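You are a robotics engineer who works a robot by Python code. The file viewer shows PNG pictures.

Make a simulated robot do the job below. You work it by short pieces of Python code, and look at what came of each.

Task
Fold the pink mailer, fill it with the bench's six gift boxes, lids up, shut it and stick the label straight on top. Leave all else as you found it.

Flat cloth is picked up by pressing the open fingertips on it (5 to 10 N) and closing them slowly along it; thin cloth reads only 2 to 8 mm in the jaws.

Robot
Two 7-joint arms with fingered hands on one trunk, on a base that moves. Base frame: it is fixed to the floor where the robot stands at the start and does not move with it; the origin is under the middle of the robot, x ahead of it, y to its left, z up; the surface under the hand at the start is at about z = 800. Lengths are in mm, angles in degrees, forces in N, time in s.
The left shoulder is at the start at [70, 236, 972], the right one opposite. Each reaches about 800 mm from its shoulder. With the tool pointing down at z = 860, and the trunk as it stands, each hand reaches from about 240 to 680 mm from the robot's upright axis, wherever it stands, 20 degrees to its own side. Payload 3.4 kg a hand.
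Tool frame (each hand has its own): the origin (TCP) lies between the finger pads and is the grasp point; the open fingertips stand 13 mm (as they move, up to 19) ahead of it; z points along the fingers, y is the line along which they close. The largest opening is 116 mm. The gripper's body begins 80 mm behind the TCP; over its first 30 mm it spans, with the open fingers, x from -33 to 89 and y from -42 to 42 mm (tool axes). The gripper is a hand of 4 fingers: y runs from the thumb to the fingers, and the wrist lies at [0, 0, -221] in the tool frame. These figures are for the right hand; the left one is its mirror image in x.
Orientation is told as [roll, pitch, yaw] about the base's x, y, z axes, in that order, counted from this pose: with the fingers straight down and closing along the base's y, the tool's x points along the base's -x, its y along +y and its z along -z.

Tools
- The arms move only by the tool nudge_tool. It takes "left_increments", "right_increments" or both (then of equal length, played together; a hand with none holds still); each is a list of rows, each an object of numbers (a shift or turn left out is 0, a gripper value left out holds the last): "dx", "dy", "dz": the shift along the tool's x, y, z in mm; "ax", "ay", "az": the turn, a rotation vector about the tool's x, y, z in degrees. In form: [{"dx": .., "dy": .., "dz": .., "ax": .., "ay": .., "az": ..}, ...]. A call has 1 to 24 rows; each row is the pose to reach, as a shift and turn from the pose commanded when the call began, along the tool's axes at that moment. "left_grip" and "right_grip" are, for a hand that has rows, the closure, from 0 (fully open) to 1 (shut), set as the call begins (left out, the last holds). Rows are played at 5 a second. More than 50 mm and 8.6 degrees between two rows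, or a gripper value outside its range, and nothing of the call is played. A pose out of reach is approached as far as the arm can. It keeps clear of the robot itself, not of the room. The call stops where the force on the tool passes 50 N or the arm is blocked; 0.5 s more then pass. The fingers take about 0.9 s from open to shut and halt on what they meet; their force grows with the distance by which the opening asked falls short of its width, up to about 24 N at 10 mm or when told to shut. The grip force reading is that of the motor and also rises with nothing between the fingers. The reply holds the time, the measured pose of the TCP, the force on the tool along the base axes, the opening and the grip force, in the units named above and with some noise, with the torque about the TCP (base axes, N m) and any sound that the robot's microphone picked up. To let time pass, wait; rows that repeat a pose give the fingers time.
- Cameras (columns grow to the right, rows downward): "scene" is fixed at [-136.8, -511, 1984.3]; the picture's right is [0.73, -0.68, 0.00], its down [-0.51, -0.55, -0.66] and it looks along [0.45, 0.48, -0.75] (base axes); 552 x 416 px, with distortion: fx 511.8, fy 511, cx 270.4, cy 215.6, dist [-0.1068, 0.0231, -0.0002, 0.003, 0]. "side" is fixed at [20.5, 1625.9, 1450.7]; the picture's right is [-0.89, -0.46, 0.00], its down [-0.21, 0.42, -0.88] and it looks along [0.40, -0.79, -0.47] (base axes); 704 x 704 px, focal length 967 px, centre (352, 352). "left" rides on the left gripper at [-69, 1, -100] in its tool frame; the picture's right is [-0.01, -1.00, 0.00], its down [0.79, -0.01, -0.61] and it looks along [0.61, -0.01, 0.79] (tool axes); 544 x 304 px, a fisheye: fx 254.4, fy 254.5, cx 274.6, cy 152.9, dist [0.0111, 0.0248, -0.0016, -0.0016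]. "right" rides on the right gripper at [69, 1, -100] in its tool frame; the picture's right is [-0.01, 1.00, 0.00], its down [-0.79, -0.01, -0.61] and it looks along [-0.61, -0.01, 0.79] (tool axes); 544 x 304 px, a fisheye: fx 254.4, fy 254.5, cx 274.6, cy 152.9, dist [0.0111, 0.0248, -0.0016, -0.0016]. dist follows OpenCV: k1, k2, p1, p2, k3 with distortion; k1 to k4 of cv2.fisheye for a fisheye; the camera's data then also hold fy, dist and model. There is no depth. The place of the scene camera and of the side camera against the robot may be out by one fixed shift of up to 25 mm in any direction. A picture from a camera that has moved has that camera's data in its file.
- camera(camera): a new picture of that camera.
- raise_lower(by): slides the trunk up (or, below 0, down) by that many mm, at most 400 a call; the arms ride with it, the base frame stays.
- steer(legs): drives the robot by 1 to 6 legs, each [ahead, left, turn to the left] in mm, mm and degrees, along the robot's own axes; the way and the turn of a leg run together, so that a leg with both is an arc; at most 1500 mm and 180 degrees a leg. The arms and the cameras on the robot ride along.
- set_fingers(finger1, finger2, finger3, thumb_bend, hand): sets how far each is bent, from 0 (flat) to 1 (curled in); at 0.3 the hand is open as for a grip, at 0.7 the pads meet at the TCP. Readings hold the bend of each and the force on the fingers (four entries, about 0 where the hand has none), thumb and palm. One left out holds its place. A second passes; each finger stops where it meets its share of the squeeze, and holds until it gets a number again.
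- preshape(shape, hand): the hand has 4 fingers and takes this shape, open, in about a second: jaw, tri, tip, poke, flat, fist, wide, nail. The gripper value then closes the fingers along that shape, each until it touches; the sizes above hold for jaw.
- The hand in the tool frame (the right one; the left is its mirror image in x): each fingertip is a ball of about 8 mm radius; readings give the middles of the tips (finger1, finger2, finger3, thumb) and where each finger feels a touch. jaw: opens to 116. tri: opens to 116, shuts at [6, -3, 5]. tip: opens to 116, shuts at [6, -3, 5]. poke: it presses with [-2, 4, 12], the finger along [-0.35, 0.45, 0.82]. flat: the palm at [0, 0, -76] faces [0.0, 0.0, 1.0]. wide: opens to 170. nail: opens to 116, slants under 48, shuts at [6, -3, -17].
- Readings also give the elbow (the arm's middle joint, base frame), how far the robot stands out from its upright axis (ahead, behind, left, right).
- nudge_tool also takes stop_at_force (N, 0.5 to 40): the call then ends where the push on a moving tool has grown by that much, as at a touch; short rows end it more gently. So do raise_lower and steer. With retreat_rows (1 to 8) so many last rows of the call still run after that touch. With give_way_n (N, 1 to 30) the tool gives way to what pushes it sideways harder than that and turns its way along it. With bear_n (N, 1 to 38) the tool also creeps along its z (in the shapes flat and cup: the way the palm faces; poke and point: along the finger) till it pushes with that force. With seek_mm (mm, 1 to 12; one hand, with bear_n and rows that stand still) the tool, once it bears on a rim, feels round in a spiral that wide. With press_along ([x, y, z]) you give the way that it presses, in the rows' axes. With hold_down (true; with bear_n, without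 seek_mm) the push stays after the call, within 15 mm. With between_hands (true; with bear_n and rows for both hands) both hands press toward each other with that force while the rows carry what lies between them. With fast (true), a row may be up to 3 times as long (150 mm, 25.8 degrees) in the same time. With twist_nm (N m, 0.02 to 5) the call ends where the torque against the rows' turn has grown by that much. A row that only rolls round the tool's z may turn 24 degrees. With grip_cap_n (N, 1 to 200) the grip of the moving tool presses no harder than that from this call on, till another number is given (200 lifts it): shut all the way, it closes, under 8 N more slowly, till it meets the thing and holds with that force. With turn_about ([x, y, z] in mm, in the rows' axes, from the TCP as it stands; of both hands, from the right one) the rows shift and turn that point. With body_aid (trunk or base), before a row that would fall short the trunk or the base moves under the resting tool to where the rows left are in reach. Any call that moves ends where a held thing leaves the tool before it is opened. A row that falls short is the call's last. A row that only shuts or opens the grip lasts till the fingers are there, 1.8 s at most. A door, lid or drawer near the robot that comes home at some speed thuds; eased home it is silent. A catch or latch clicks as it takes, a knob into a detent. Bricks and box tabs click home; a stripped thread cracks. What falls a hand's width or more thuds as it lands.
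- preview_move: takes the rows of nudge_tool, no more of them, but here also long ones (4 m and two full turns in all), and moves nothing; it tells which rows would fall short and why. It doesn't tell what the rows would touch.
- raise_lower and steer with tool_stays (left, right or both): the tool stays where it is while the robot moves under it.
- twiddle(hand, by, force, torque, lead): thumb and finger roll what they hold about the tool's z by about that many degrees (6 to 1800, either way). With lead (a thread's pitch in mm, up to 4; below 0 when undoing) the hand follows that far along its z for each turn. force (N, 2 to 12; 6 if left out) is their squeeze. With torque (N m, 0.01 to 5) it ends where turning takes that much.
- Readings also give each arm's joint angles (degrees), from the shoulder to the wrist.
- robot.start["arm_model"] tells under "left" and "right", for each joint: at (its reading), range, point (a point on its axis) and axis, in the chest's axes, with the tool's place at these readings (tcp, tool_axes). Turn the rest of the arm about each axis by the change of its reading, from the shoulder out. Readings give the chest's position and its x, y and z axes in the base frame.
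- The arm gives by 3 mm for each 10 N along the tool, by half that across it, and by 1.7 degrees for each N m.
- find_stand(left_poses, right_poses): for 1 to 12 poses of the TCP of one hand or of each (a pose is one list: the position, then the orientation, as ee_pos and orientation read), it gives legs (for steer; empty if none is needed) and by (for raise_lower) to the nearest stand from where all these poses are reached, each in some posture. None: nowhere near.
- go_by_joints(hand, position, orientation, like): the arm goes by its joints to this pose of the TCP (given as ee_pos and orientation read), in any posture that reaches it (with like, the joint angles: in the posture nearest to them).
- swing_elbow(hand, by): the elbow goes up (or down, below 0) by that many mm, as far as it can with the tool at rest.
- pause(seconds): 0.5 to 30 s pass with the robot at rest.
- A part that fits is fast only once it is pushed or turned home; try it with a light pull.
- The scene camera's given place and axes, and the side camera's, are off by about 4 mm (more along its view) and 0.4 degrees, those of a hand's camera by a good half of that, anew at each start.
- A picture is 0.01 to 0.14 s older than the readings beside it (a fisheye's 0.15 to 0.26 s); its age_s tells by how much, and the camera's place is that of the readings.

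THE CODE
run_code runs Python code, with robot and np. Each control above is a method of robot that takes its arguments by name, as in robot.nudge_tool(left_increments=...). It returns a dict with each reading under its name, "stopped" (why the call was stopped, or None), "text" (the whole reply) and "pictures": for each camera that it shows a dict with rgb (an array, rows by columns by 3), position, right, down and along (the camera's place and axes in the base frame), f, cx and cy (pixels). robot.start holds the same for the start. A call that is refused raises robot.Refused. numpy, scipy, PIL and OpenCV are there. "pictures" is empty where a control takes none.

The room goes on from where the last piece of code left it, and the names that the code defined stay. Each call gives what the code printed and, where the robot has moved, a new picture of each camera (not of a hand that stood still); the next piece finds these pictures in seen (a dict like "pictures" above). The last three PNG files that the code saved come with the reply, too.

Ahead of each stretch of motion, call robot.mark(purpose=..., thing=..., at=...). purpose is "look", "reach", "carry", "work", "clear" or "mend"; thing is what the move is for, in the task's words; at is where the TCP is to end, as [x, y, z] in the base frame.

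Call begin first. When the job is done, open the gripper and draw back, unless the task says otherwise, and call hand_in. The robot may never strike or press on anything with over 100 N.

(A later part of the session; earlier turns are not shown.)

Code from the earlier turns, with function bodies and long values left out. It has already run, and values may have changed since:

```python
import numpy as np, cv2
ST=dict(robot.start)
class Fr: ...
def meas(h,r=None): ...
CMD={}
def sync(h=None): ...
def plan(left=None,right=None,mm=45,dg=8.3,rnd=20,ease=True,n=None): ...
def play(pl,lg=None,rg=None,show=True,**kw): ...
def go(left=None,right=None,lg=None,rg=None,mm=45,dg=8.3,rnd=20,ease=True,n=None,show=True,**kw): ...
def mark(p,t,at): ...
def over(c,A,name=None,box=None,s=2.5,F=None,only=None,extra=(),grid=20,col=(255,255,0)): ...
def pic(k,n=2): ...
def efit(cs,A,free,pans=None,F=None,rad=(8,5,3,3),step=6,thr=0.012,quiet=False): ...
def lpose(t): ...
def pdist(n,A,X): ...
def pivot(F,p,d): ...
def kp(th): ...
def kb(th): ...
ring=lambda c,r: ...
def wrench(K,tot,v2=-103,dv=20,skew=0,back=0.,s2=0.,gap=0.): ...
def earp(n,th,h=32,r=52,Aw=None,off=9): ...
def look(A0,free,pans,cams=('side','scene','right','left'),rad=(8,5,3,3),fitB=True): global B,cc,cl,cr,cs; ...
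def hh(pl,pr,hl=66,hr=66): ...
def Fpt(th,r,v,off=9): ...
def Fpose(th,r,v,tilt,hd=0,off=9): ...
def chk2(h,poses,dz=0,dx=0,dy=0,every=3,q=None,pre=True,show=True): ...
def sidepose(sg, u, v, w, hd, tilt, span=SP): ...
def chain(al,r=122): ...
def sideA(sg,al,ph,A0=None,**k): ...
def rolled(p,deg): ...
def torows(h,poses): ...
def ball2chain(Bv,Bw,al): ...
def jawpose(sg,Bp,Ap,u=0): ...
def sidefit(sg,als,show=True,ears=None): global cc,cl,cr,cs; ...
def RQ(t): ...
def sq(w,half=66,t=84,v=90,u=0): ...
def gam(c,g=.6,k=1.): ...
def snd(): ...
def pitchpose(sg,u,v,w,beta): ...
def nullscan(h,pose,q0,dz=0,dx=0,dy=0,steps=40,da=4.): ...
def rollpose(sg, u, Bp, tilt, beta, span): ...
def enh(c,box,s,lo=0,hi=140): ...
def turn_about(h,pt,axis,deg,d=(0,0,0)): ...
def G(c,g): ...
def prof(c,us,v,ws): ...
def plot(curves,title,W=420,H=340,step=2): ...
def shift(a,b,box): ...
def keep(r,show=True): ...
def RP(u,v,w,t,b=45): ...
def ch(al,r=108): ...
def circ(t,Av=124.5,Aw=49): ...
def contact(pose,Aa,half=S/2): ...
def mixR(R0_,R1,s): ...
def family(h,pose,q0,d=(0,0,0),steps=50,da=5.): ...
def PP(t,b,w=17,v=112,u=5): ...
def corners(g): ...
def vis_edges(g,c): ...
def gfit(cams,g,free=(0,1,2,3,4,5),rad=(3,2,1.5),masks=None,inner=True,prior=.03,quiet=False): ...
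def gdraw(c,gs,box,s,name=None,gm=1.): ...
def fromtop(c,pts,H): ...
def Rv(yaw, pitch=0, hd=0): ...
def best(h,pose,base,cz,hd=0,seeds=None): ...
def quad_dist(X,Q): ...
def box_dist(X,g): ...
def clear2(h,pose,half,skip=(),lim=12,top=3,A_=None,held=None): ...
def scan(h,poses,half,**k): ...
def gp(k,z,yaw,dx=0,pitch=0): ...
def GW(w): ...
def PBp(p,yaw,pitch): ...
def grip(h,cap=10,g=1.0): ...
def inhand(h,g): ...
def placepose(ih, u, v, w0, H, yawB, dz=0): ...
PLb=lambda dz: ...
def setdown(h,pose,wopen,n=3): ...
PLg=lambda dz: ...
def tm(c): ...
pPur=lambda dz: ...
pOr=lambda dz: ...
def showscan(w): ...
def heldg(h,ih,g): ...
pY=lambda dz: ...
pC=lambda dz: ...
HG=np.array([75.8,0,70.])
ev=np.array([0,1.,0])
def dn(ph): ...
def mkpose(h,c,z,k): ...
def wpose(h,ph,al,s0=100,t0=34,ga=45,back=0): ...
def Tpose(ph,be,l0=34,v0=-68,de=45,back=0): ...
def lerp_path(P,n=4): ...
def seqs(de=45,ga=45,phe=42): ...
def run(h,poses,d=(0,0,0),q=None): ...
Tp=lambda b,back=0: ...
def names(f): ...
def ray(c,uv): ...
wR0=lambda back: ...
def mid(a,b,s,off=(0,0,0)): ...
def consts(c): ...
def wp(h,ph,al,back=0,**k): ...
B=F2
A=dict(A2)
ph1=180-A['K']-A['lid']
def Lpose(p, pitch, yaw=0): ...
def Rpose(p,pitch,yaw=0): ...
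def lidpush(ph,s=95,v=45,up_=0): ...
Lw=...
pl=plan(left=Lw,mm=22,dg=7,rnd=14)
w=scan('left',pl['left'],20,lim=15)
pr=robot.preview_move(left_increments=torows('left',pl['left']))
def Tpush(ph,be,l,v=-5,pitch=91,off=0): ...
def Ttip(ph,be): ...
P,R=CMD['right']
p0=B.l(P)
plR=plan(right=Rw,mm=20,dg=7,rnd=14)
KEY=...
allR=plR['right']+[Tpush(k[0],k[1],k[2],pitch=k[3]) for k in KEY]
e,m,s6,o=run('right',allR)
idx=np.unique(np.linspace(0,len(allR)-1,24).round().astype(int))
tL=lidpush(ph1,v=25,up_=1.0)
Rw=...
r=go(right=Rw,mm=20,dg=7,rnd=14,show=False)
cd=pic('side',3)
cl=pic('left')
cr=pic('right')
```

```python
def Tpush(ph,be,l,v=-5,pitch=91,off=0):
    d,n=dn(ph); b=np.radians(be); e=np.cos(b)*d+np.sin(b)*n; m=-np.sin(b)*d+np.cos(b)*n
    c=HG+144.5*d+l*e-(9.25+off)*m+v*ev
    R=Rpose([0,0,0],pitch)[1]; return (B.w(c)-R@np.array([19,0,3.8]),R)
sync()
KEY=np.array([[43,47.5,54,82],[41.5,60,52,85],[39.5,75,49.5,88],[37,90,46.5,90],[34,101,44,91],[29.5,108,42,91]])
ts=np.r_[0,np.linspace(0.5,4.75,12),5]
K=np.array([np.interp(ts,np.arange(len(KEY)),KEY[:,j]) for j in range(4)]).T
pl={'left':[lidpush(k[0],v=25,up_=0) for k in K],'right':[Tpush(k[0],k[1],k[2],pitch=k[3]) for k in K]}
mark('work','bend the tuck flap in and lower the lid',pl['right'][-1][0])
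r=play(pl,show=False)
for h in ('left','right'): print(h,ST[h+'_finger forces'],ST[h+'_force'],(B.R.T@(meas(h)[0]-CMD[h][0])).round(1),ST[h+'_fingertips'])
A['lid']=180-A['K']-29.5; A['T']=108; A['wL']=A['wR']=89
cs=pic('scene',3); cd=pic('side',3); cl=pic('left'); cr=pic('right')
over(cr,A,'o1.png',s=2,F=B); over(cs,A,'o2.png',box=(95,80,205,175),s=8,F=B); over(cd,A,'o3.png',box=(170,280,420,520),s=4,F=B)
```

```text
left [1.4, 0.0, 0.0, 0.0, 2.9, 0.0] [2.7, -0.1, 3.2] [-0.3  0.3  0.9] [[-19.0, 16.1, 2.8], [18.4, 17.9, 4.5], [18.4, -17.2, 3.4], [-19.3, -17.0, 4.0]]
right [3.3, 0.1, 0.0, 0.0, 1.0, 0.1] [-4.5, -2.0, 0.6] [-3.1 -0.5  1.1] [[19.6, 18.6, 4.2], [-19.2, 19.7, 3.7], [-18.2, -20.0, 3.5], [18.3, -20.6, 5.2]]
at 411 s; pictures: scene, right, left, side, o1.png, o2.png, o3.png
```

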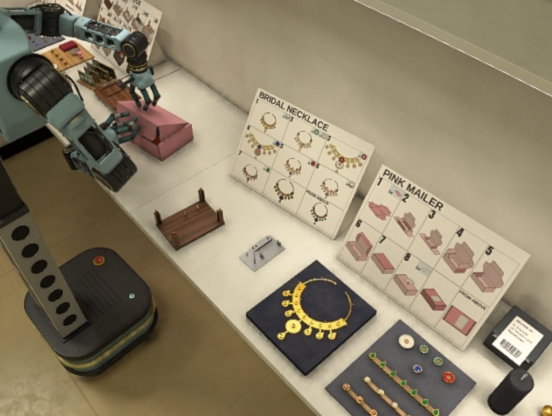

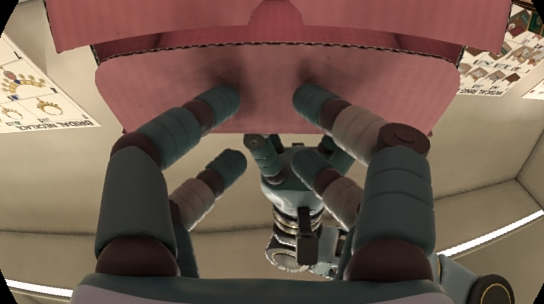

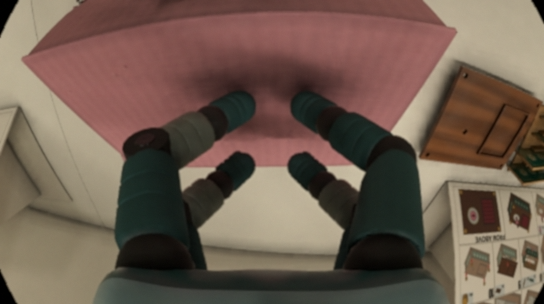

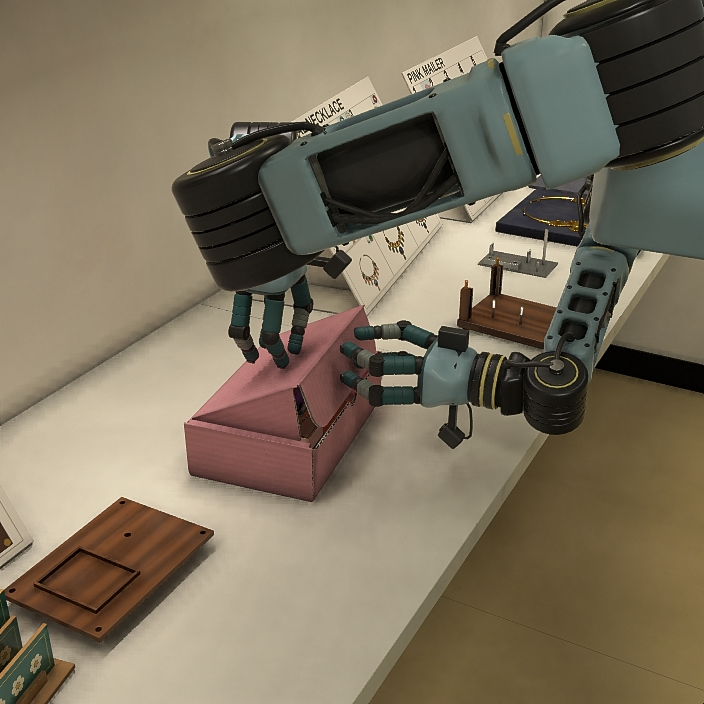

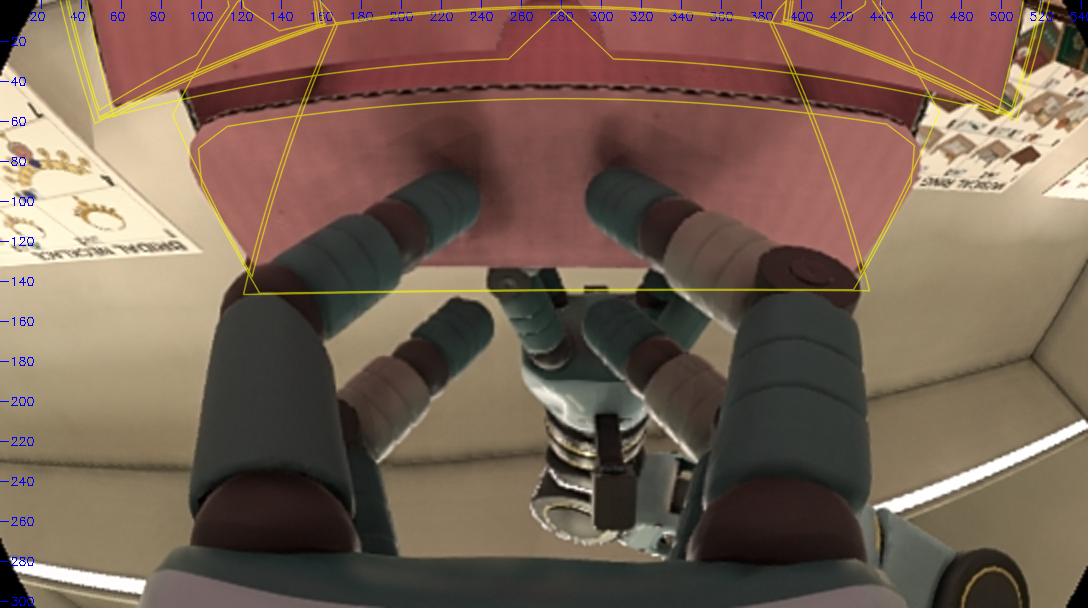

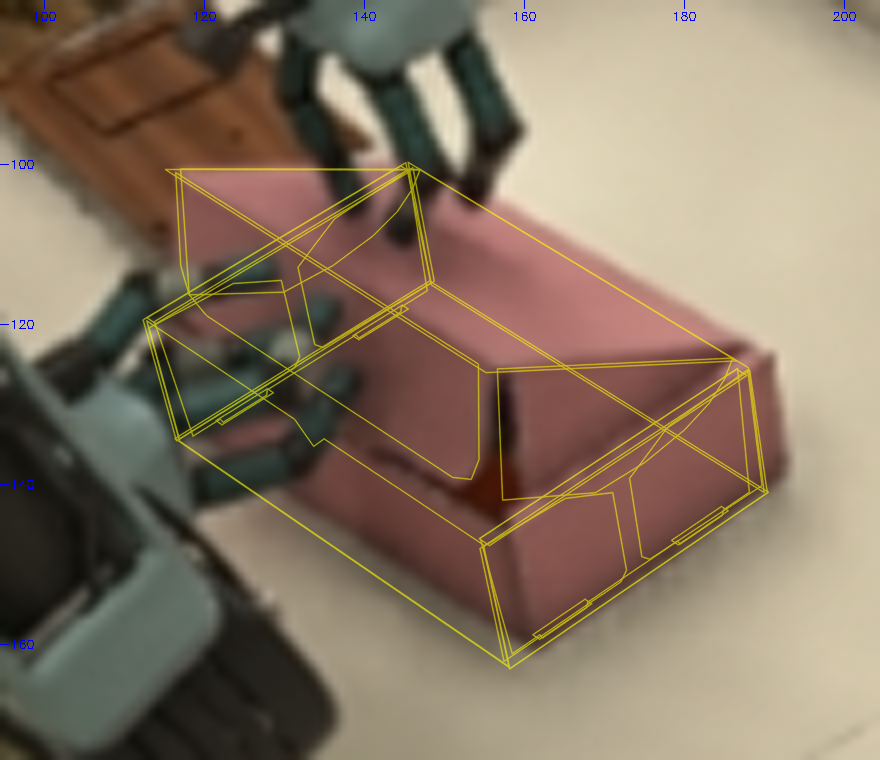

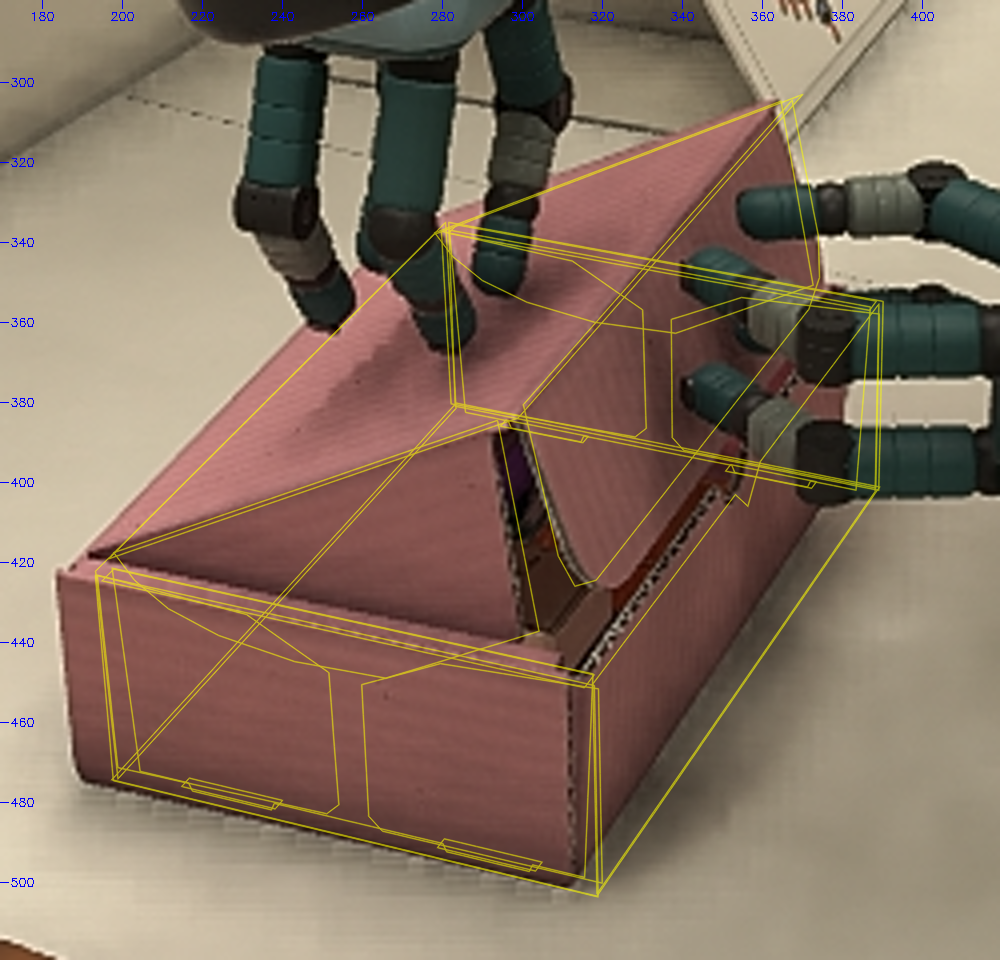

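```python
F0=Fr(*B.w(np.array([7.5,0,0]))[:2],B.yaw); F0.o[2]=800
A['T']=97; A['lid']=180-A['K']-28.5
F2,A2=efit([cs,cd,cr,cl],A,['x','y','yaw','lid','T'],pans=['oL','oR','lid','T','F'],F=F0,rad=(4,3,2))
print(B.l(F2.o),F2.yaw,'phi',180-A2['K']-A2['lid'],'tip',Ttip(180-A2['K']-A2['lid'],A2['T']))
for h in ('left','right'):
    P,R=meas(h); print(h,[F2.l(P+R@np.array(t)).round(1).tolist() for t in ST[h+'_fingertips']])
over(cr,A2,'o1.png',box=(30,0,530,170),s=2.5,F=F2); over(cs,A2,'o2.png',box=(95,80,205,175),s=8,F=F2); over(cd,A2,'o3.png',box=(170,280,420,520),s=4,F=F2)
```

```text
fit {'x': 535.0, 'y': 782.3, 'yaw': 7.3, 'lid': 63.9, 'T': 93.6} n [182, 215, 79, 62] med 0.46
[9.84739516 0.57500486 0.        ] 7.339451328044865 phi 27.203201629932124 tip [-77.50239382   0.          79.22753187]
left [[-12.3, 9.0, 127.8], [25.0, 6.1, 126.2], [26.1, 41.2, 127.4], [-11.6, 42.1, 126.7]]
right [[-79.9, 14.4, 102.3], [-80.6, 15.6, 141.1], [-81.7, -24.1, 140.2], [-79.9, -24.8, 103.7]]
at 411 s; pictures: o1.png, o2.png, o3.png
```

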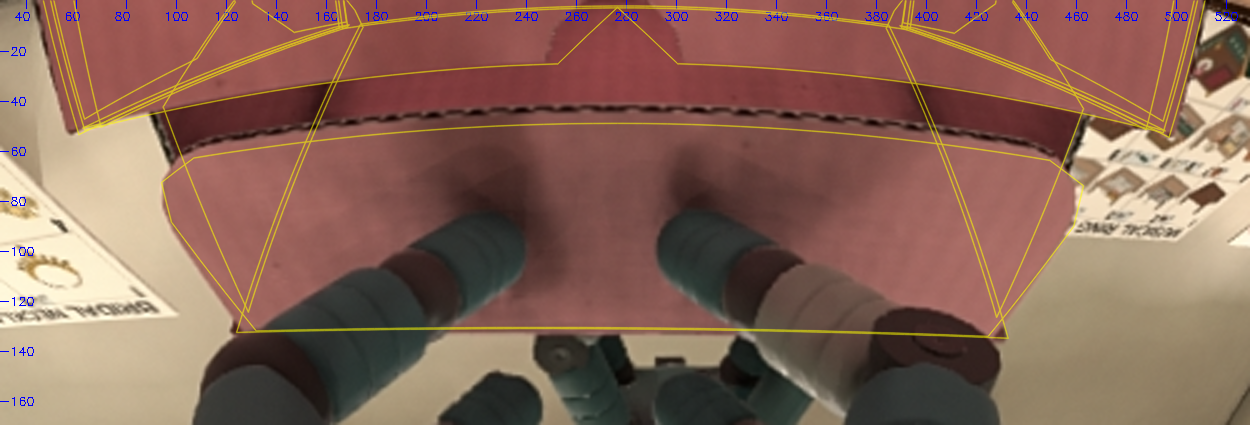

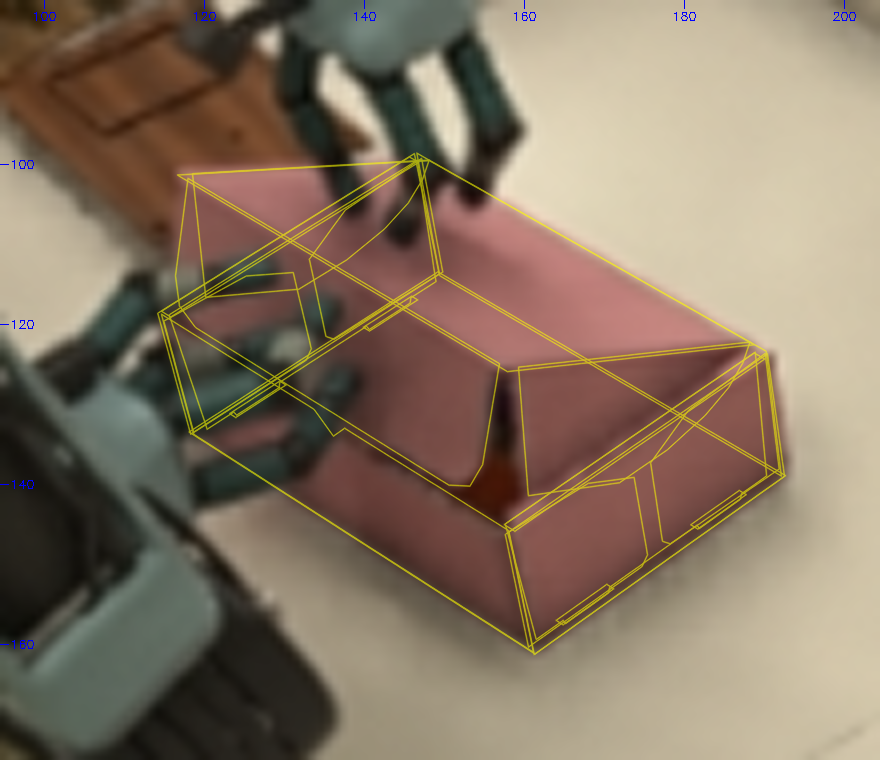

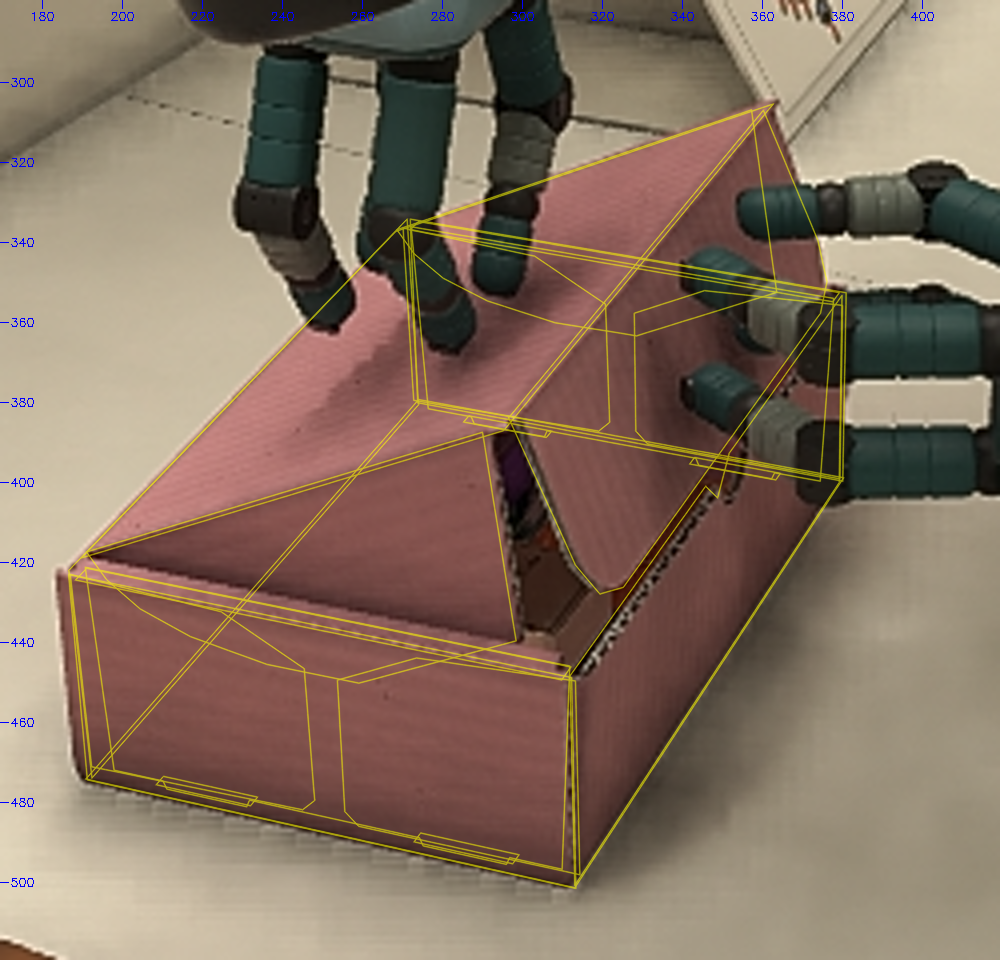

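```python
B=F2; A=dict(A2); A['T']=95.5; ph2=27.2
d_,n_=dn(ph2)
tR=(CMD['right'][0]+B.R@np.array([7.5,0,1.5]),CMD['right'][1]); tL=(CMD['left'][0]+B.R@(2.0*d_),CMD['left'][1])
mark('work','push the tuck flap in behind the front wall',tR[0])
r=go(left=[tL],right=[tR],n=4,show=False)
for h in ('left','right'): print(h,ST[h+'_finger forces'],ST[h+'_force'],(B.R.T@(meas(h)[0]-CMD[h][0])).round(1))
cs=pic('scene',3); cd=pic('side',3); cl=pic('left'); cr=pic('right')
A['T']=102
F2,A2=efit([cs,cd,cr,cl],A,['x','y','yaw','lid','T'],pans=['oL','oR','lid','T','F'],F=B,rad=(4,3,2))
print(B.l(F2.o),F2.yaw,'phi',180-A2['K']-A2['lid'],'tip',Ttip(180-A2['K']-A2['lid'],A2['T']))
for h in ('left','right'):
    P,R=meas(h); print(h,[F2.l(P+R@np.array(t)).round(1).tolist() for t in ST[h+'_fingertips']])
over(cr,A2,'o1.png',box=(30,0,530,170),s=2.5,F=F2); over(cl,A2,'o2.png',s=2,F=F2); over(cd,A2,'o3.png',box=(170,280,420,520),s=4,F=F2)
```

```text
left [1.4, 0.0, 0.1, 0.0, 0.8, 0.0] [2.2, 0.8, 1.7] [ 1.1  0.7 -0.4]
right [3.2, 0.0, 0.0, 0.0, 0.0, 0.0] [-2.9, 0.5, 0.5] [-1.3 -1.   0. ]
fit {'x': 547.4, 'y': 784.7, 'yaw': 5.9, 'lid': 67.6, 'T': 85.8} n [187, 98, 97, 42] med 0.54
[12.55794386  0.73008673  0.        ] 5.9059968244892715 phi 23.546810935447198 tip [-85.52003155   0.          72.84976986]
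left [[-25.3, 6.0, 126.0], [12.5, 5.0, 126.7], [13.2, 43.2, 126.6], [-25.0, 43.1, 126.0]]
right [[-82.2, 15.6, 102.8], [-84.3, 12.3, 141.5], [-84.3, -27.4, 140.6], [-83.6, -27.5, 104.1]]
at 412 s; pictures: scene, right, side, o1.png, o2.png, o3.png
```

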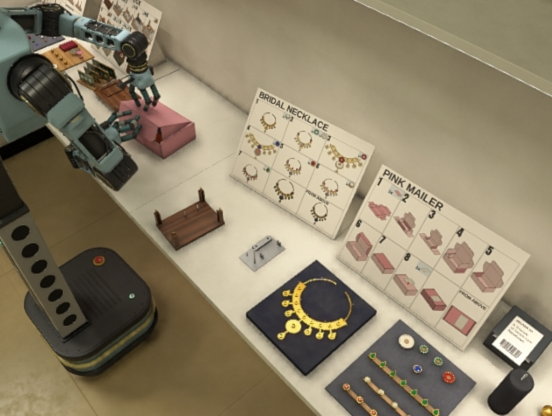

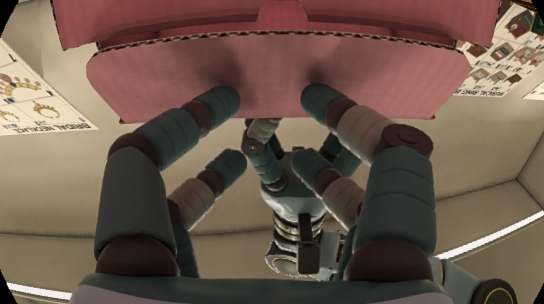

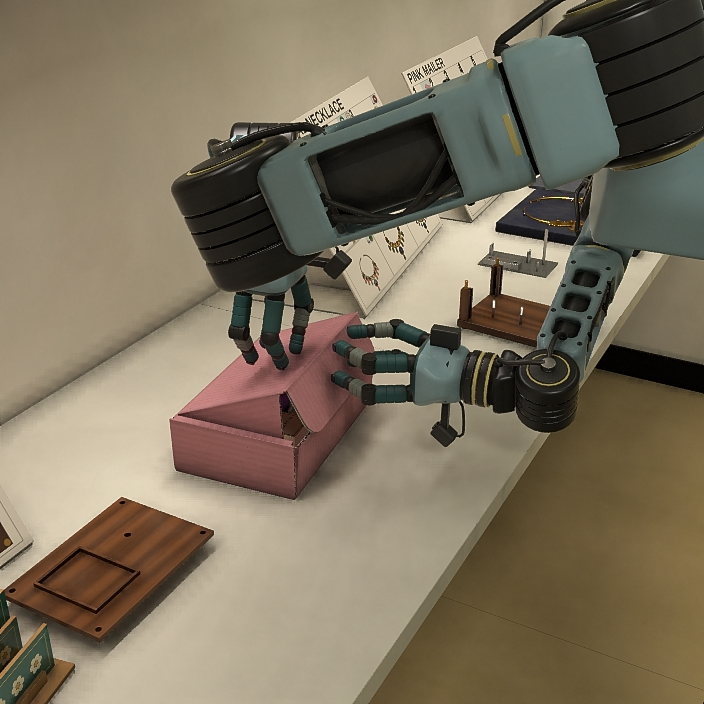

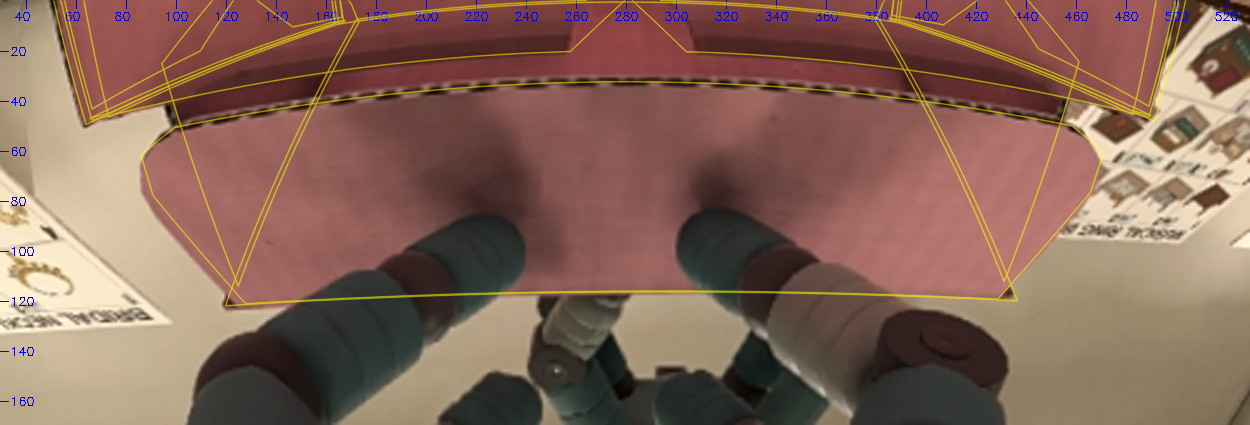

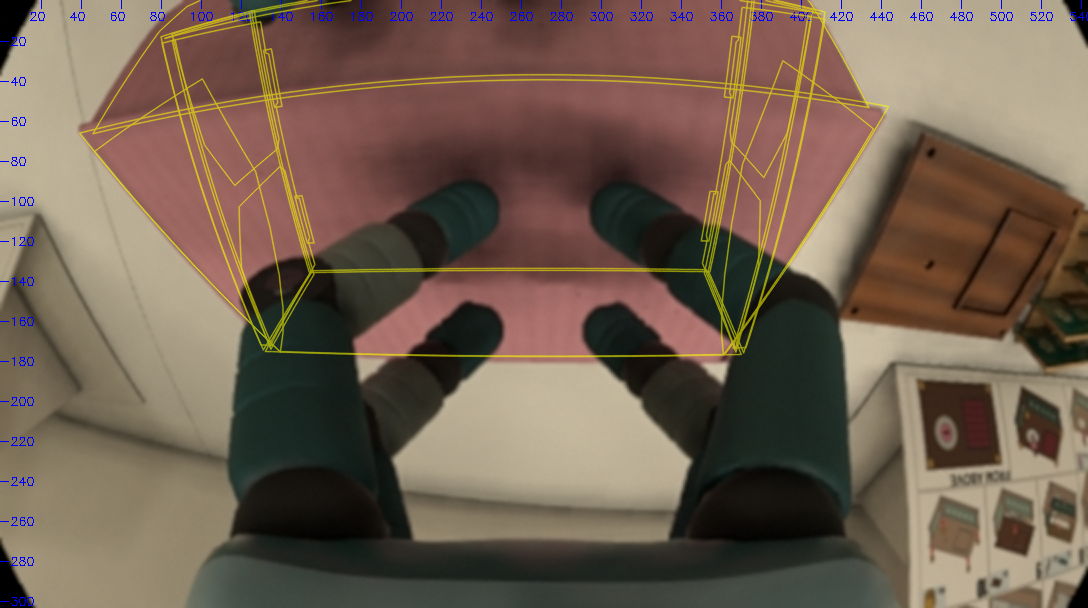

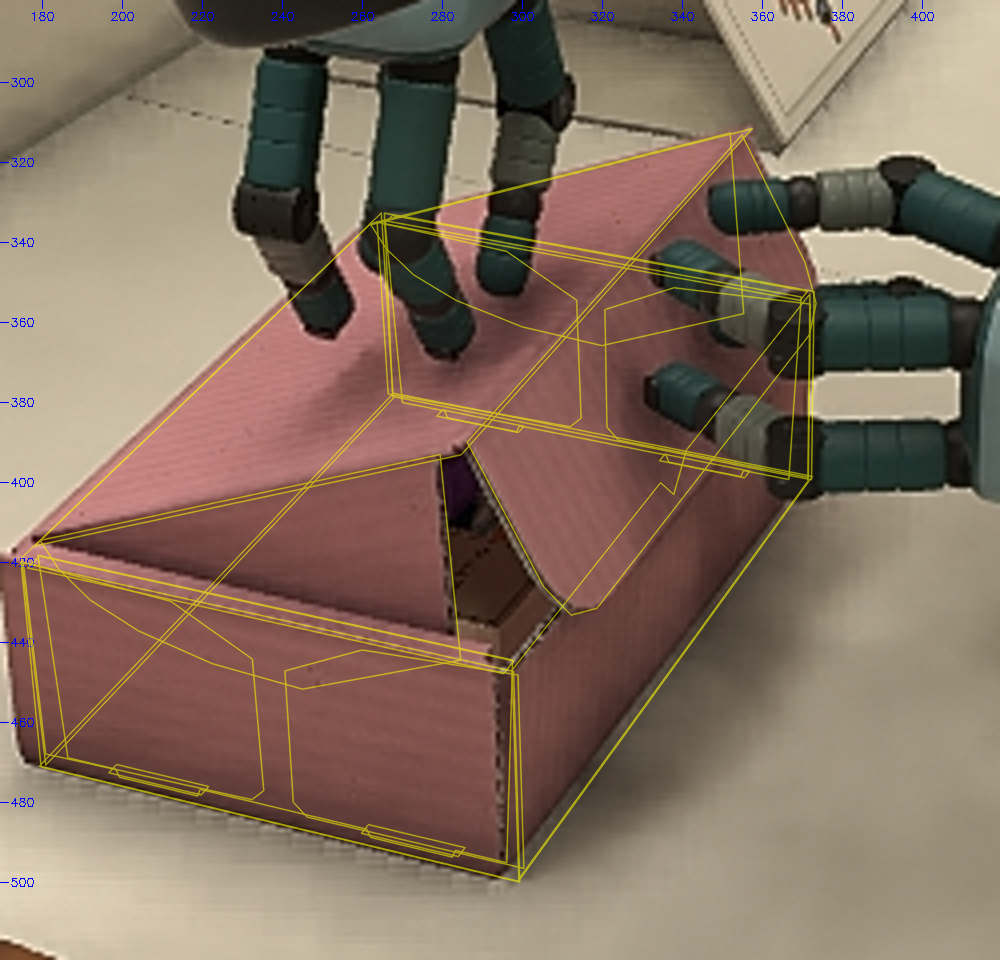

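```python
F0=Fr(*F2.w(np.array([1.0,0,0]))[:2],5.2); F0.o[2]=800
F3,A3=efit([cs,cd,cr,cl],A2,['x','y','yaw','lid','T'],pans=['oL','oR','lid','T','F'],F=F0,rad=(3,2,2))
B=F3; A=dict(A3); print(B.o,B.yaw)
sync()
PL0=B.l(CMD['left'][0]); RLh=CMD['left'][1]; print(PL0,B.l(CMD['right'][0]))
ph=180-A['K']-A['lid']
KR=[(ph,78,35),(ph+0.5,68,36.5),(ph+2,61,38),(29,58,39),(32.5,57,39),(35,57,39),(35,57,39)]
Rr=[Tpush(a,b,c,pitch=p,v=0) for (a,b,c),p in zip(KR,(91,90.5,90,89,88,88,88))]
dL=[(0,0),(0,0),(1.5,3.5),(6,11),(12,19),(22,30),(38,36)]
Ll=[(B.w(PL0+[a,0,b]),RLh) for a,b in dL]
print([B.l(p[0]).round().tolist() for p in Rr])
Lb=[Lpose([70,35,160],0),Lpose([110,40,115],0),Lpose([112,40,66],0)]
sv=CMD['left']; CMD['left']=Ll[-1]; A_keep=dict(A); A['lid']=180-A['K']-38
showscan(scan('left',lerp_path([Ll[-1]]+Lb,3),58,lim=25)); CMD['left']=sv; A=A_keep
print(robot.preview_move(left_increments=torows('left',Ll+lerp_path([Ll[-1]]+Lb,3)))['text'][:400])
```

```text
fit {'x': 550.2, 'y': 785.4, 'yaw': 5.4, 'lid': 67.7, 'T': 84.5} n [183, 183, 52, 39] med 0.27
[550.24460388 785.42576868 800.        ] 5.397467761110394
[ -9.56910018  23.57888805 130.3       ] [-90.56879099  -8.74525291 122.3       ]
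[[-89.0, -0.0, 123.0], [-93.0, 0.0, 129.0], [-95.0, -0.0, 136.0], [-93.0, 0.0, 148.0], [-89.0, -0.0, 159.0], [-85.0, 0.0, 166.0], [-85.0, 0.0, 166.0]]
{'K': (7.6, 'th_0', 8), 'lid': (7.6, 'th_0', 8), 'wL': (9.8, 'th_2', 8)}
every row is in reach
left fingertips at the last pose, as now bent (base frame): [[640.0, 815.0, 861.0], [678.0, 818.0, 861.0], [674.0, 856.0, 861.0], [636.0, 852.0, 861.0]]
at 412 s; pictures: scene, side
```

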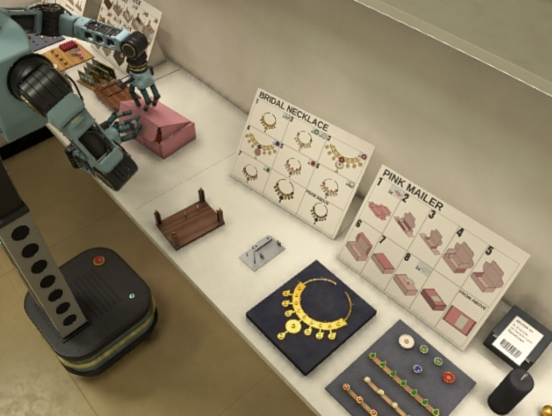

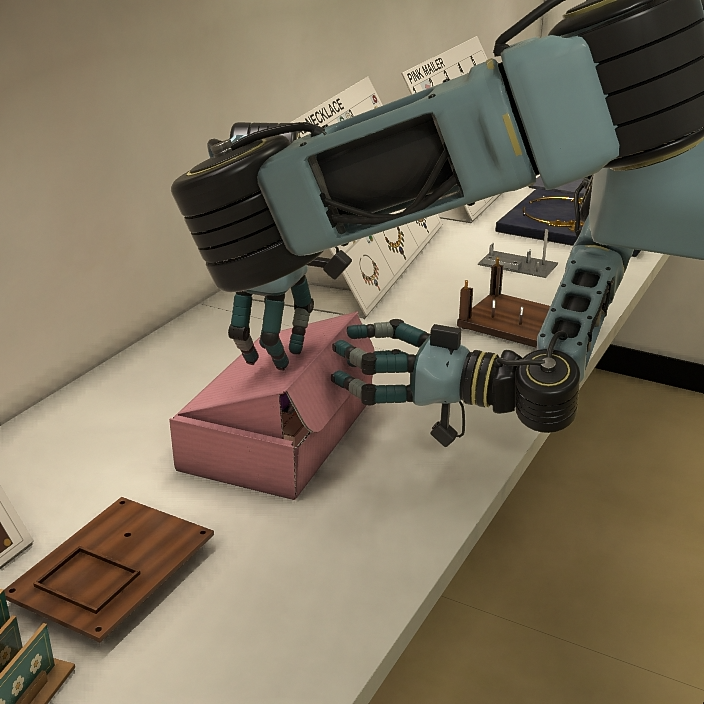

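```python
Rr=[Tpush(a,b,c,pitch=p,v=v) for (a,b,c),p,v in zip(KR,(91,90.5,90,89,88,88,88),(-8.7,-8.7,-8,-6,-3,0,0))]
mark('mend','mailer slid: ease the tuck flap back, left hand to the back wall',Ll[-1][0])
r=play({'left':Ll,'right':Rr},show=False)
print(ST['left_force'],ST['right_force'],ST['right_finger forces'])
sync('left')
Lb=[Lpose([72,34,160],0),Lpose([110,38,118],0),Lpose([111,38,66],0)]
mark('mend','left fingers behind the back wall as a stop',Lb[-1][0])
cd=pic('side',2)
A['lid']=180-A['K']-35; A['T']=57
F3,A3=efit([cd,pic('scene',2),pic('right')],A,['x','y','yaw','lid','T'],pans=['oL','oR','lid','T','F'],F=B,rad=(6,3,2))
print(B.l(F3.o),F3.yaw,180-A3['K']-A3['lid'])
over(cd,A3,'o3.png',box=(150,260,420,520),s=4,F=F3)
```

```text
[0.4, 0.7, 0.0] [-0.2, 1.2, 0.4] [0.0, 0.0, 0.1, 0.1, 0.0, 0.1]
fit {'x': 555.3, 'y': 784.6, 'yaw': 5.5, 'lid': 56.7, 'T': 55.7} n [218, 200, 65] med 0.39
[ 4.94778012 -1.32799836  0.        ] 5.493606762546532 34.39632788572584
at 414 s; pictures: scene, right, left, side, o3.png
```

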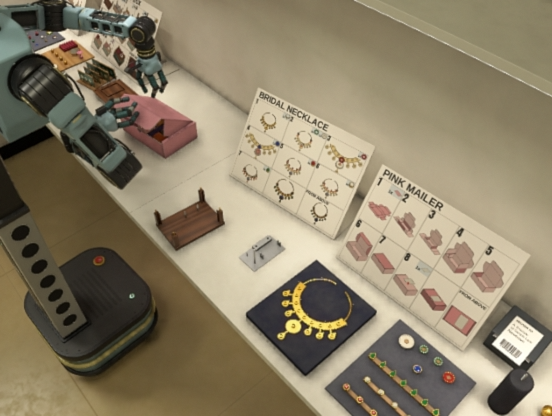

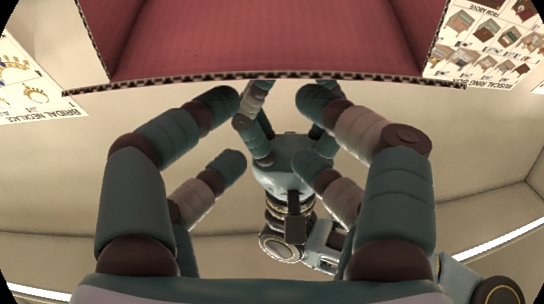

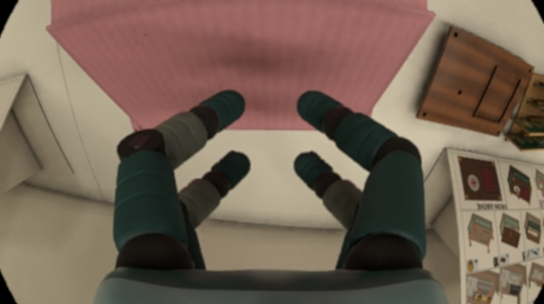

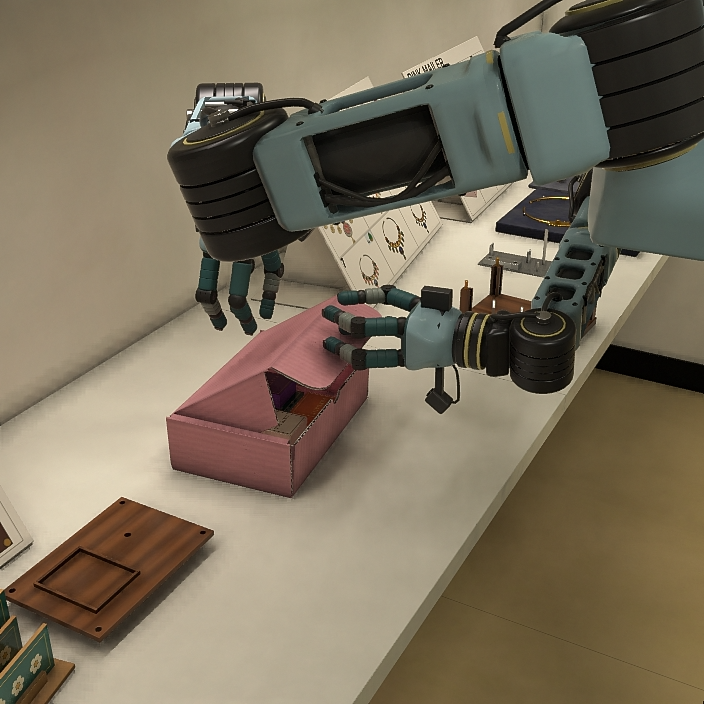

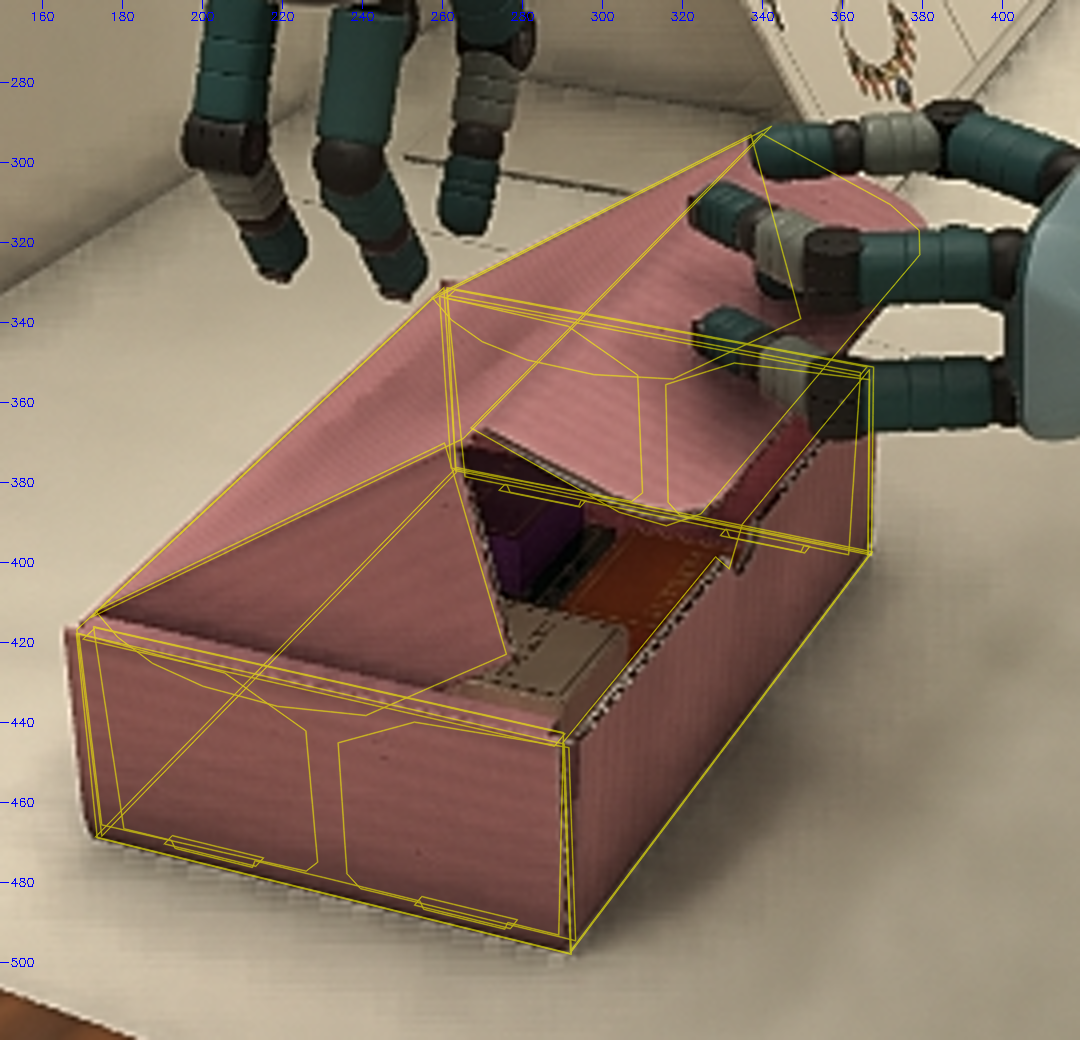

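```python
B=F3; A=dict(A3)
Lb=[Lpose([72,34,160],2),Lpose([112,38,116],6),Lpose([112,38,66],6)]
showscan(scan('left',lerp_path([CMD['left']]+Lb,3),66,lim=25))
pr=robot.preview_move(left_increments=torows('left',lerp_path([CMD['left']]+Lb,4)))['text']; print(pr[:300])
if 'every row' in pr:
    mark('mend','left fingers behind the back wall as a stop',Lb[-1][0])
    r=go(left=Lb,lg=0.0,mm=22,show=False); sync('left')
    P,R=meas('left'); print(r['stopped'],ST['left_joint angles'],ST['left_force'],[B.l(P+R@np.array(t)).round(1).tolist() for t in ST['left_fingertips']])
    cl=pic('left'); cd=pic('side',2)
    over(cl,A,'o2.png',s=2,F=B); over(cd,A,'o3.png',box=(100,260,420,520),s=3,F=B)
```

```text
{'K': (6.9, 'th_2', 8), 'lid': (6.9, 'th_2', 8), 'wL': (8.1, 'th_2', 8)}
every row is in reach
left fingertips at the last pose, as now bent (base frame): [[647.0, 812.0, 859.0], [684.0, 815.0, 863.0], [680.0, 855.0, 862.0], [643.0, 851.0, 859.0]]
None [64.3, -2.0, -83.4, 32.6, 65.5, -67.9, -48.2] [-0.3, 0.4, -0.4] [[96.0, -28.9, 60.9], [134.4, -27.6, 63.2], [133.7, 103.5, 62.8], [95.5, 103.0, 58.9]]
at 417 s; pictures: scene, left, side, o2.png, o3.png
```

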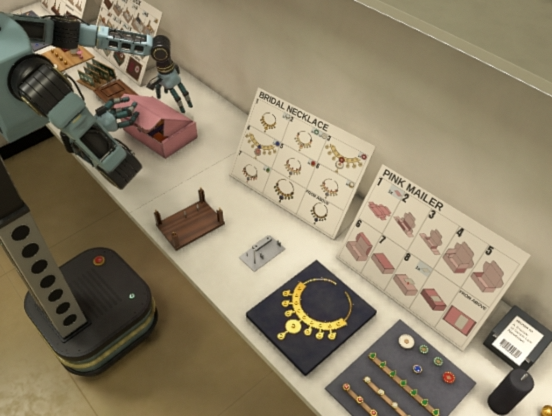

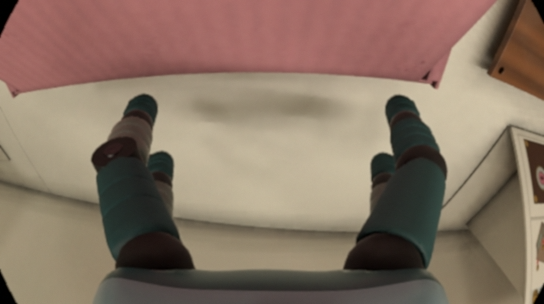

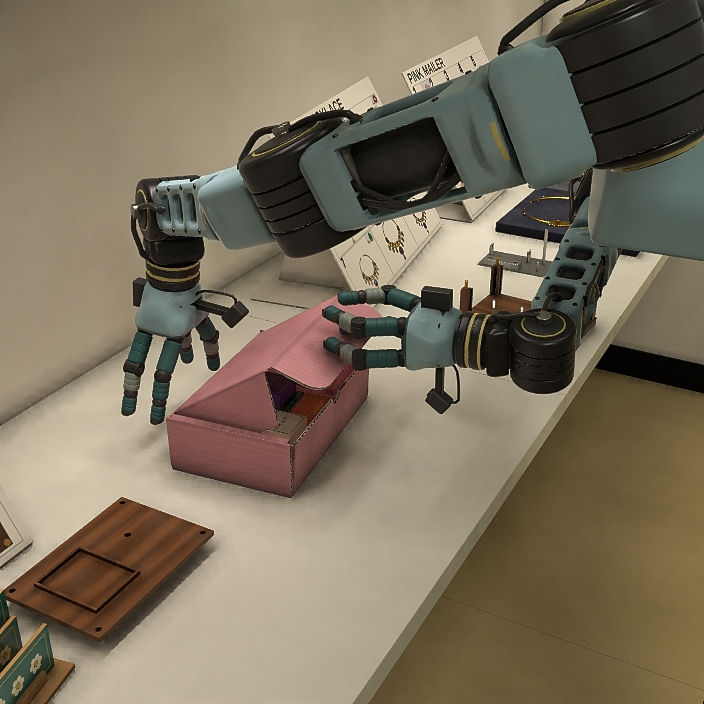

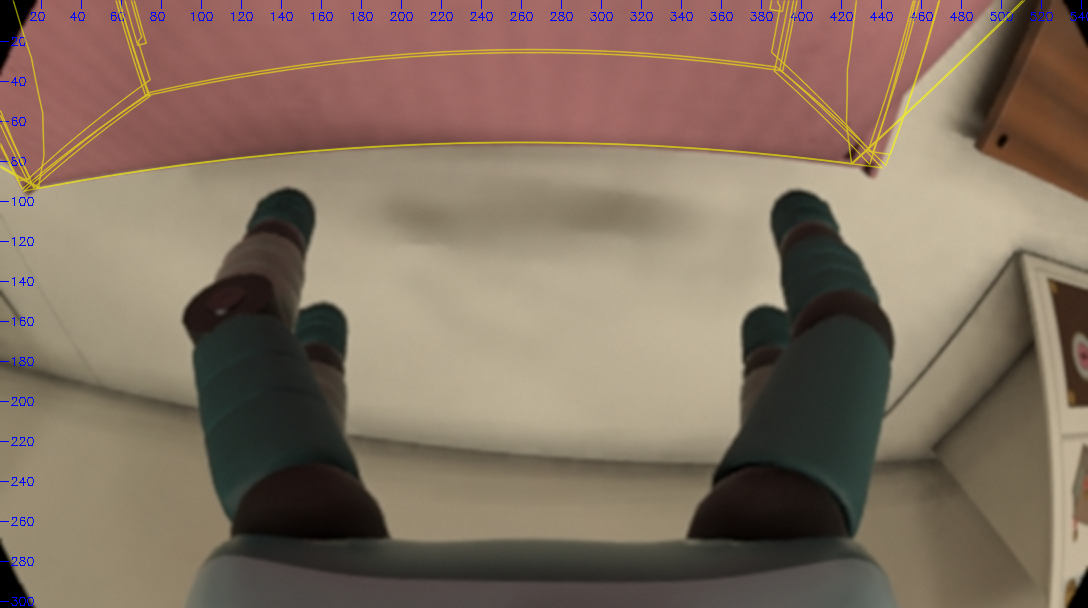

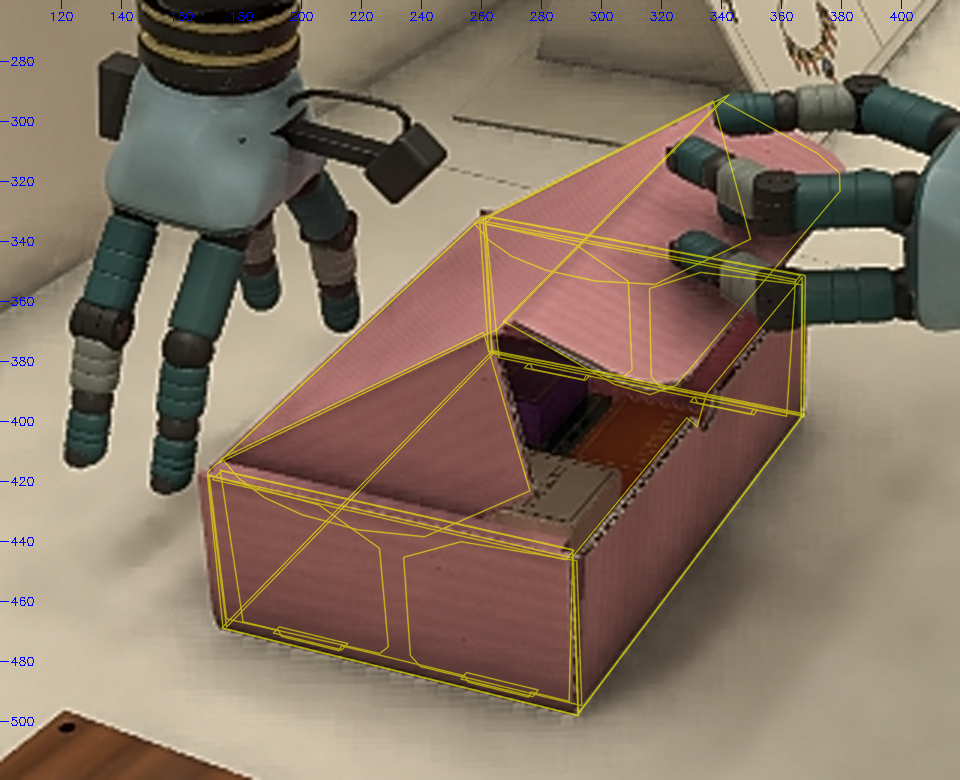

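```python
sync()
P,R=meas('right'); print([B.l(P+R@np.array(t)).round(1).tolist() for t in ST['right_fingertips']])
KEY=np.array([[34.4,56,40,88,0],[33.3,75,37,89,1.0],[31.5,92,34,90,2.6],[29.5,103,32,91,4.0],[28,108,31,91,4.4]])
ts=np.r_[0,0.25,np.linspace(0.6,3.75,9),4]
K=np.array([np.interp(ts,np.arange(len(KEY)),KEY[:,j]) for j in range(5)]).T
def Tp2(k):
    P,R=Tpush(k[0],k[1],k[2],pitch=k[3],v=2); return (P+B.R@np.array([k[4],0,0]),R)
PLs=(CMD['left'][0]+B.R@np.array([-9.3,0,-1]),CMD['left'][1])
pl={'left':[(CMD['left'][0]+(PLs[0]-CMD['left'][0])*min(1,s),PLs[1]) for s in (np.arange(len(K))+1)/3.],'right':[Tp2(k) for k in K]}
mark('work','bend the tuck flap in against the stop',pl['right'][-1][0])
r=play(pl,show=False)
for h in ('left','right'): print(h,ST[h+'_finger forces'],ST[h+'_force'],(B.R.T@(meas(h)[0]-CMD[h][0])).round(1))
cs=pic('scene',3); cd=pic('side',3); cl=pic('left'); cr=pic('right')
A['lid']=180-A['K']-28; A['T']=106
F2,A2=efit([cs,cd,cr],A,['x','y','yaw','lid','T'],pans=['oL','oR','lid','T','F'],F=B,rad=(5,3,2))
print(B.l(F2.o),F2.yaw,'phi',180-A2['K']-A2['lid'],'tip',Ttip(180-A2['K']-A2['lid'],A2['T']))
for h in ('left','right'):
    P,R=meas(h); print(h,[F2.l(P+R@np.array(t)).round(1).tolist() for t in ST[h+'_fingertips']])
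over(cr,A2,'o1.png',box=(30,0,530,170),s=2.5,F=F2); over(cl,A2,'o2.png',s=2,F=F2); over(cd,A2,'o3.png',box=(150,280,400,520),s=4,F=F2)
```

```text
[[-85.1, 23.1, 148.0], [-85.0, 23.2, 186.1], [-85.4, -16.5, 184.9], [-86.1, -16.3, 148.4]]
left [1.7, 0.1, 0.1, 0.0, 1.8, 0.0] [3.3, -0.2, 0.9] [-1.6  0.4 -2. ]
right [5.2, 0.0, 0.0, 0.0, 0.1, 0.1] [-5.9, -1.7, 2.4] [-1.4 -1.   0.2]
fit {'x': 558.7, 'y': 784.4, 'yaw': 6.0, 'lid': 63.2, 'T': 110.7} n [240, 227, 61] med 0.43
[ 3.41587094 -0.46226505  0.        ] 6.024665366067816 phi 27.925136636521756 tip [-59.6980686    0.          76.16747859]
left [[81.4, -28.5, 57.2], [120.0, -27.8, 60.1], [120.2, 103.3, 60.0], [82.0, 103.1, 56.0]]
right [[-65.2, 20.7, 109.5], [-67.3, 21.8, 147.2], [-67.8, -17.9, 146.3], [-66.7, -18.0, 109.8]]
at 419 s; pictures: scene, right, left, side, o1.png, o2.png, o3.png
```

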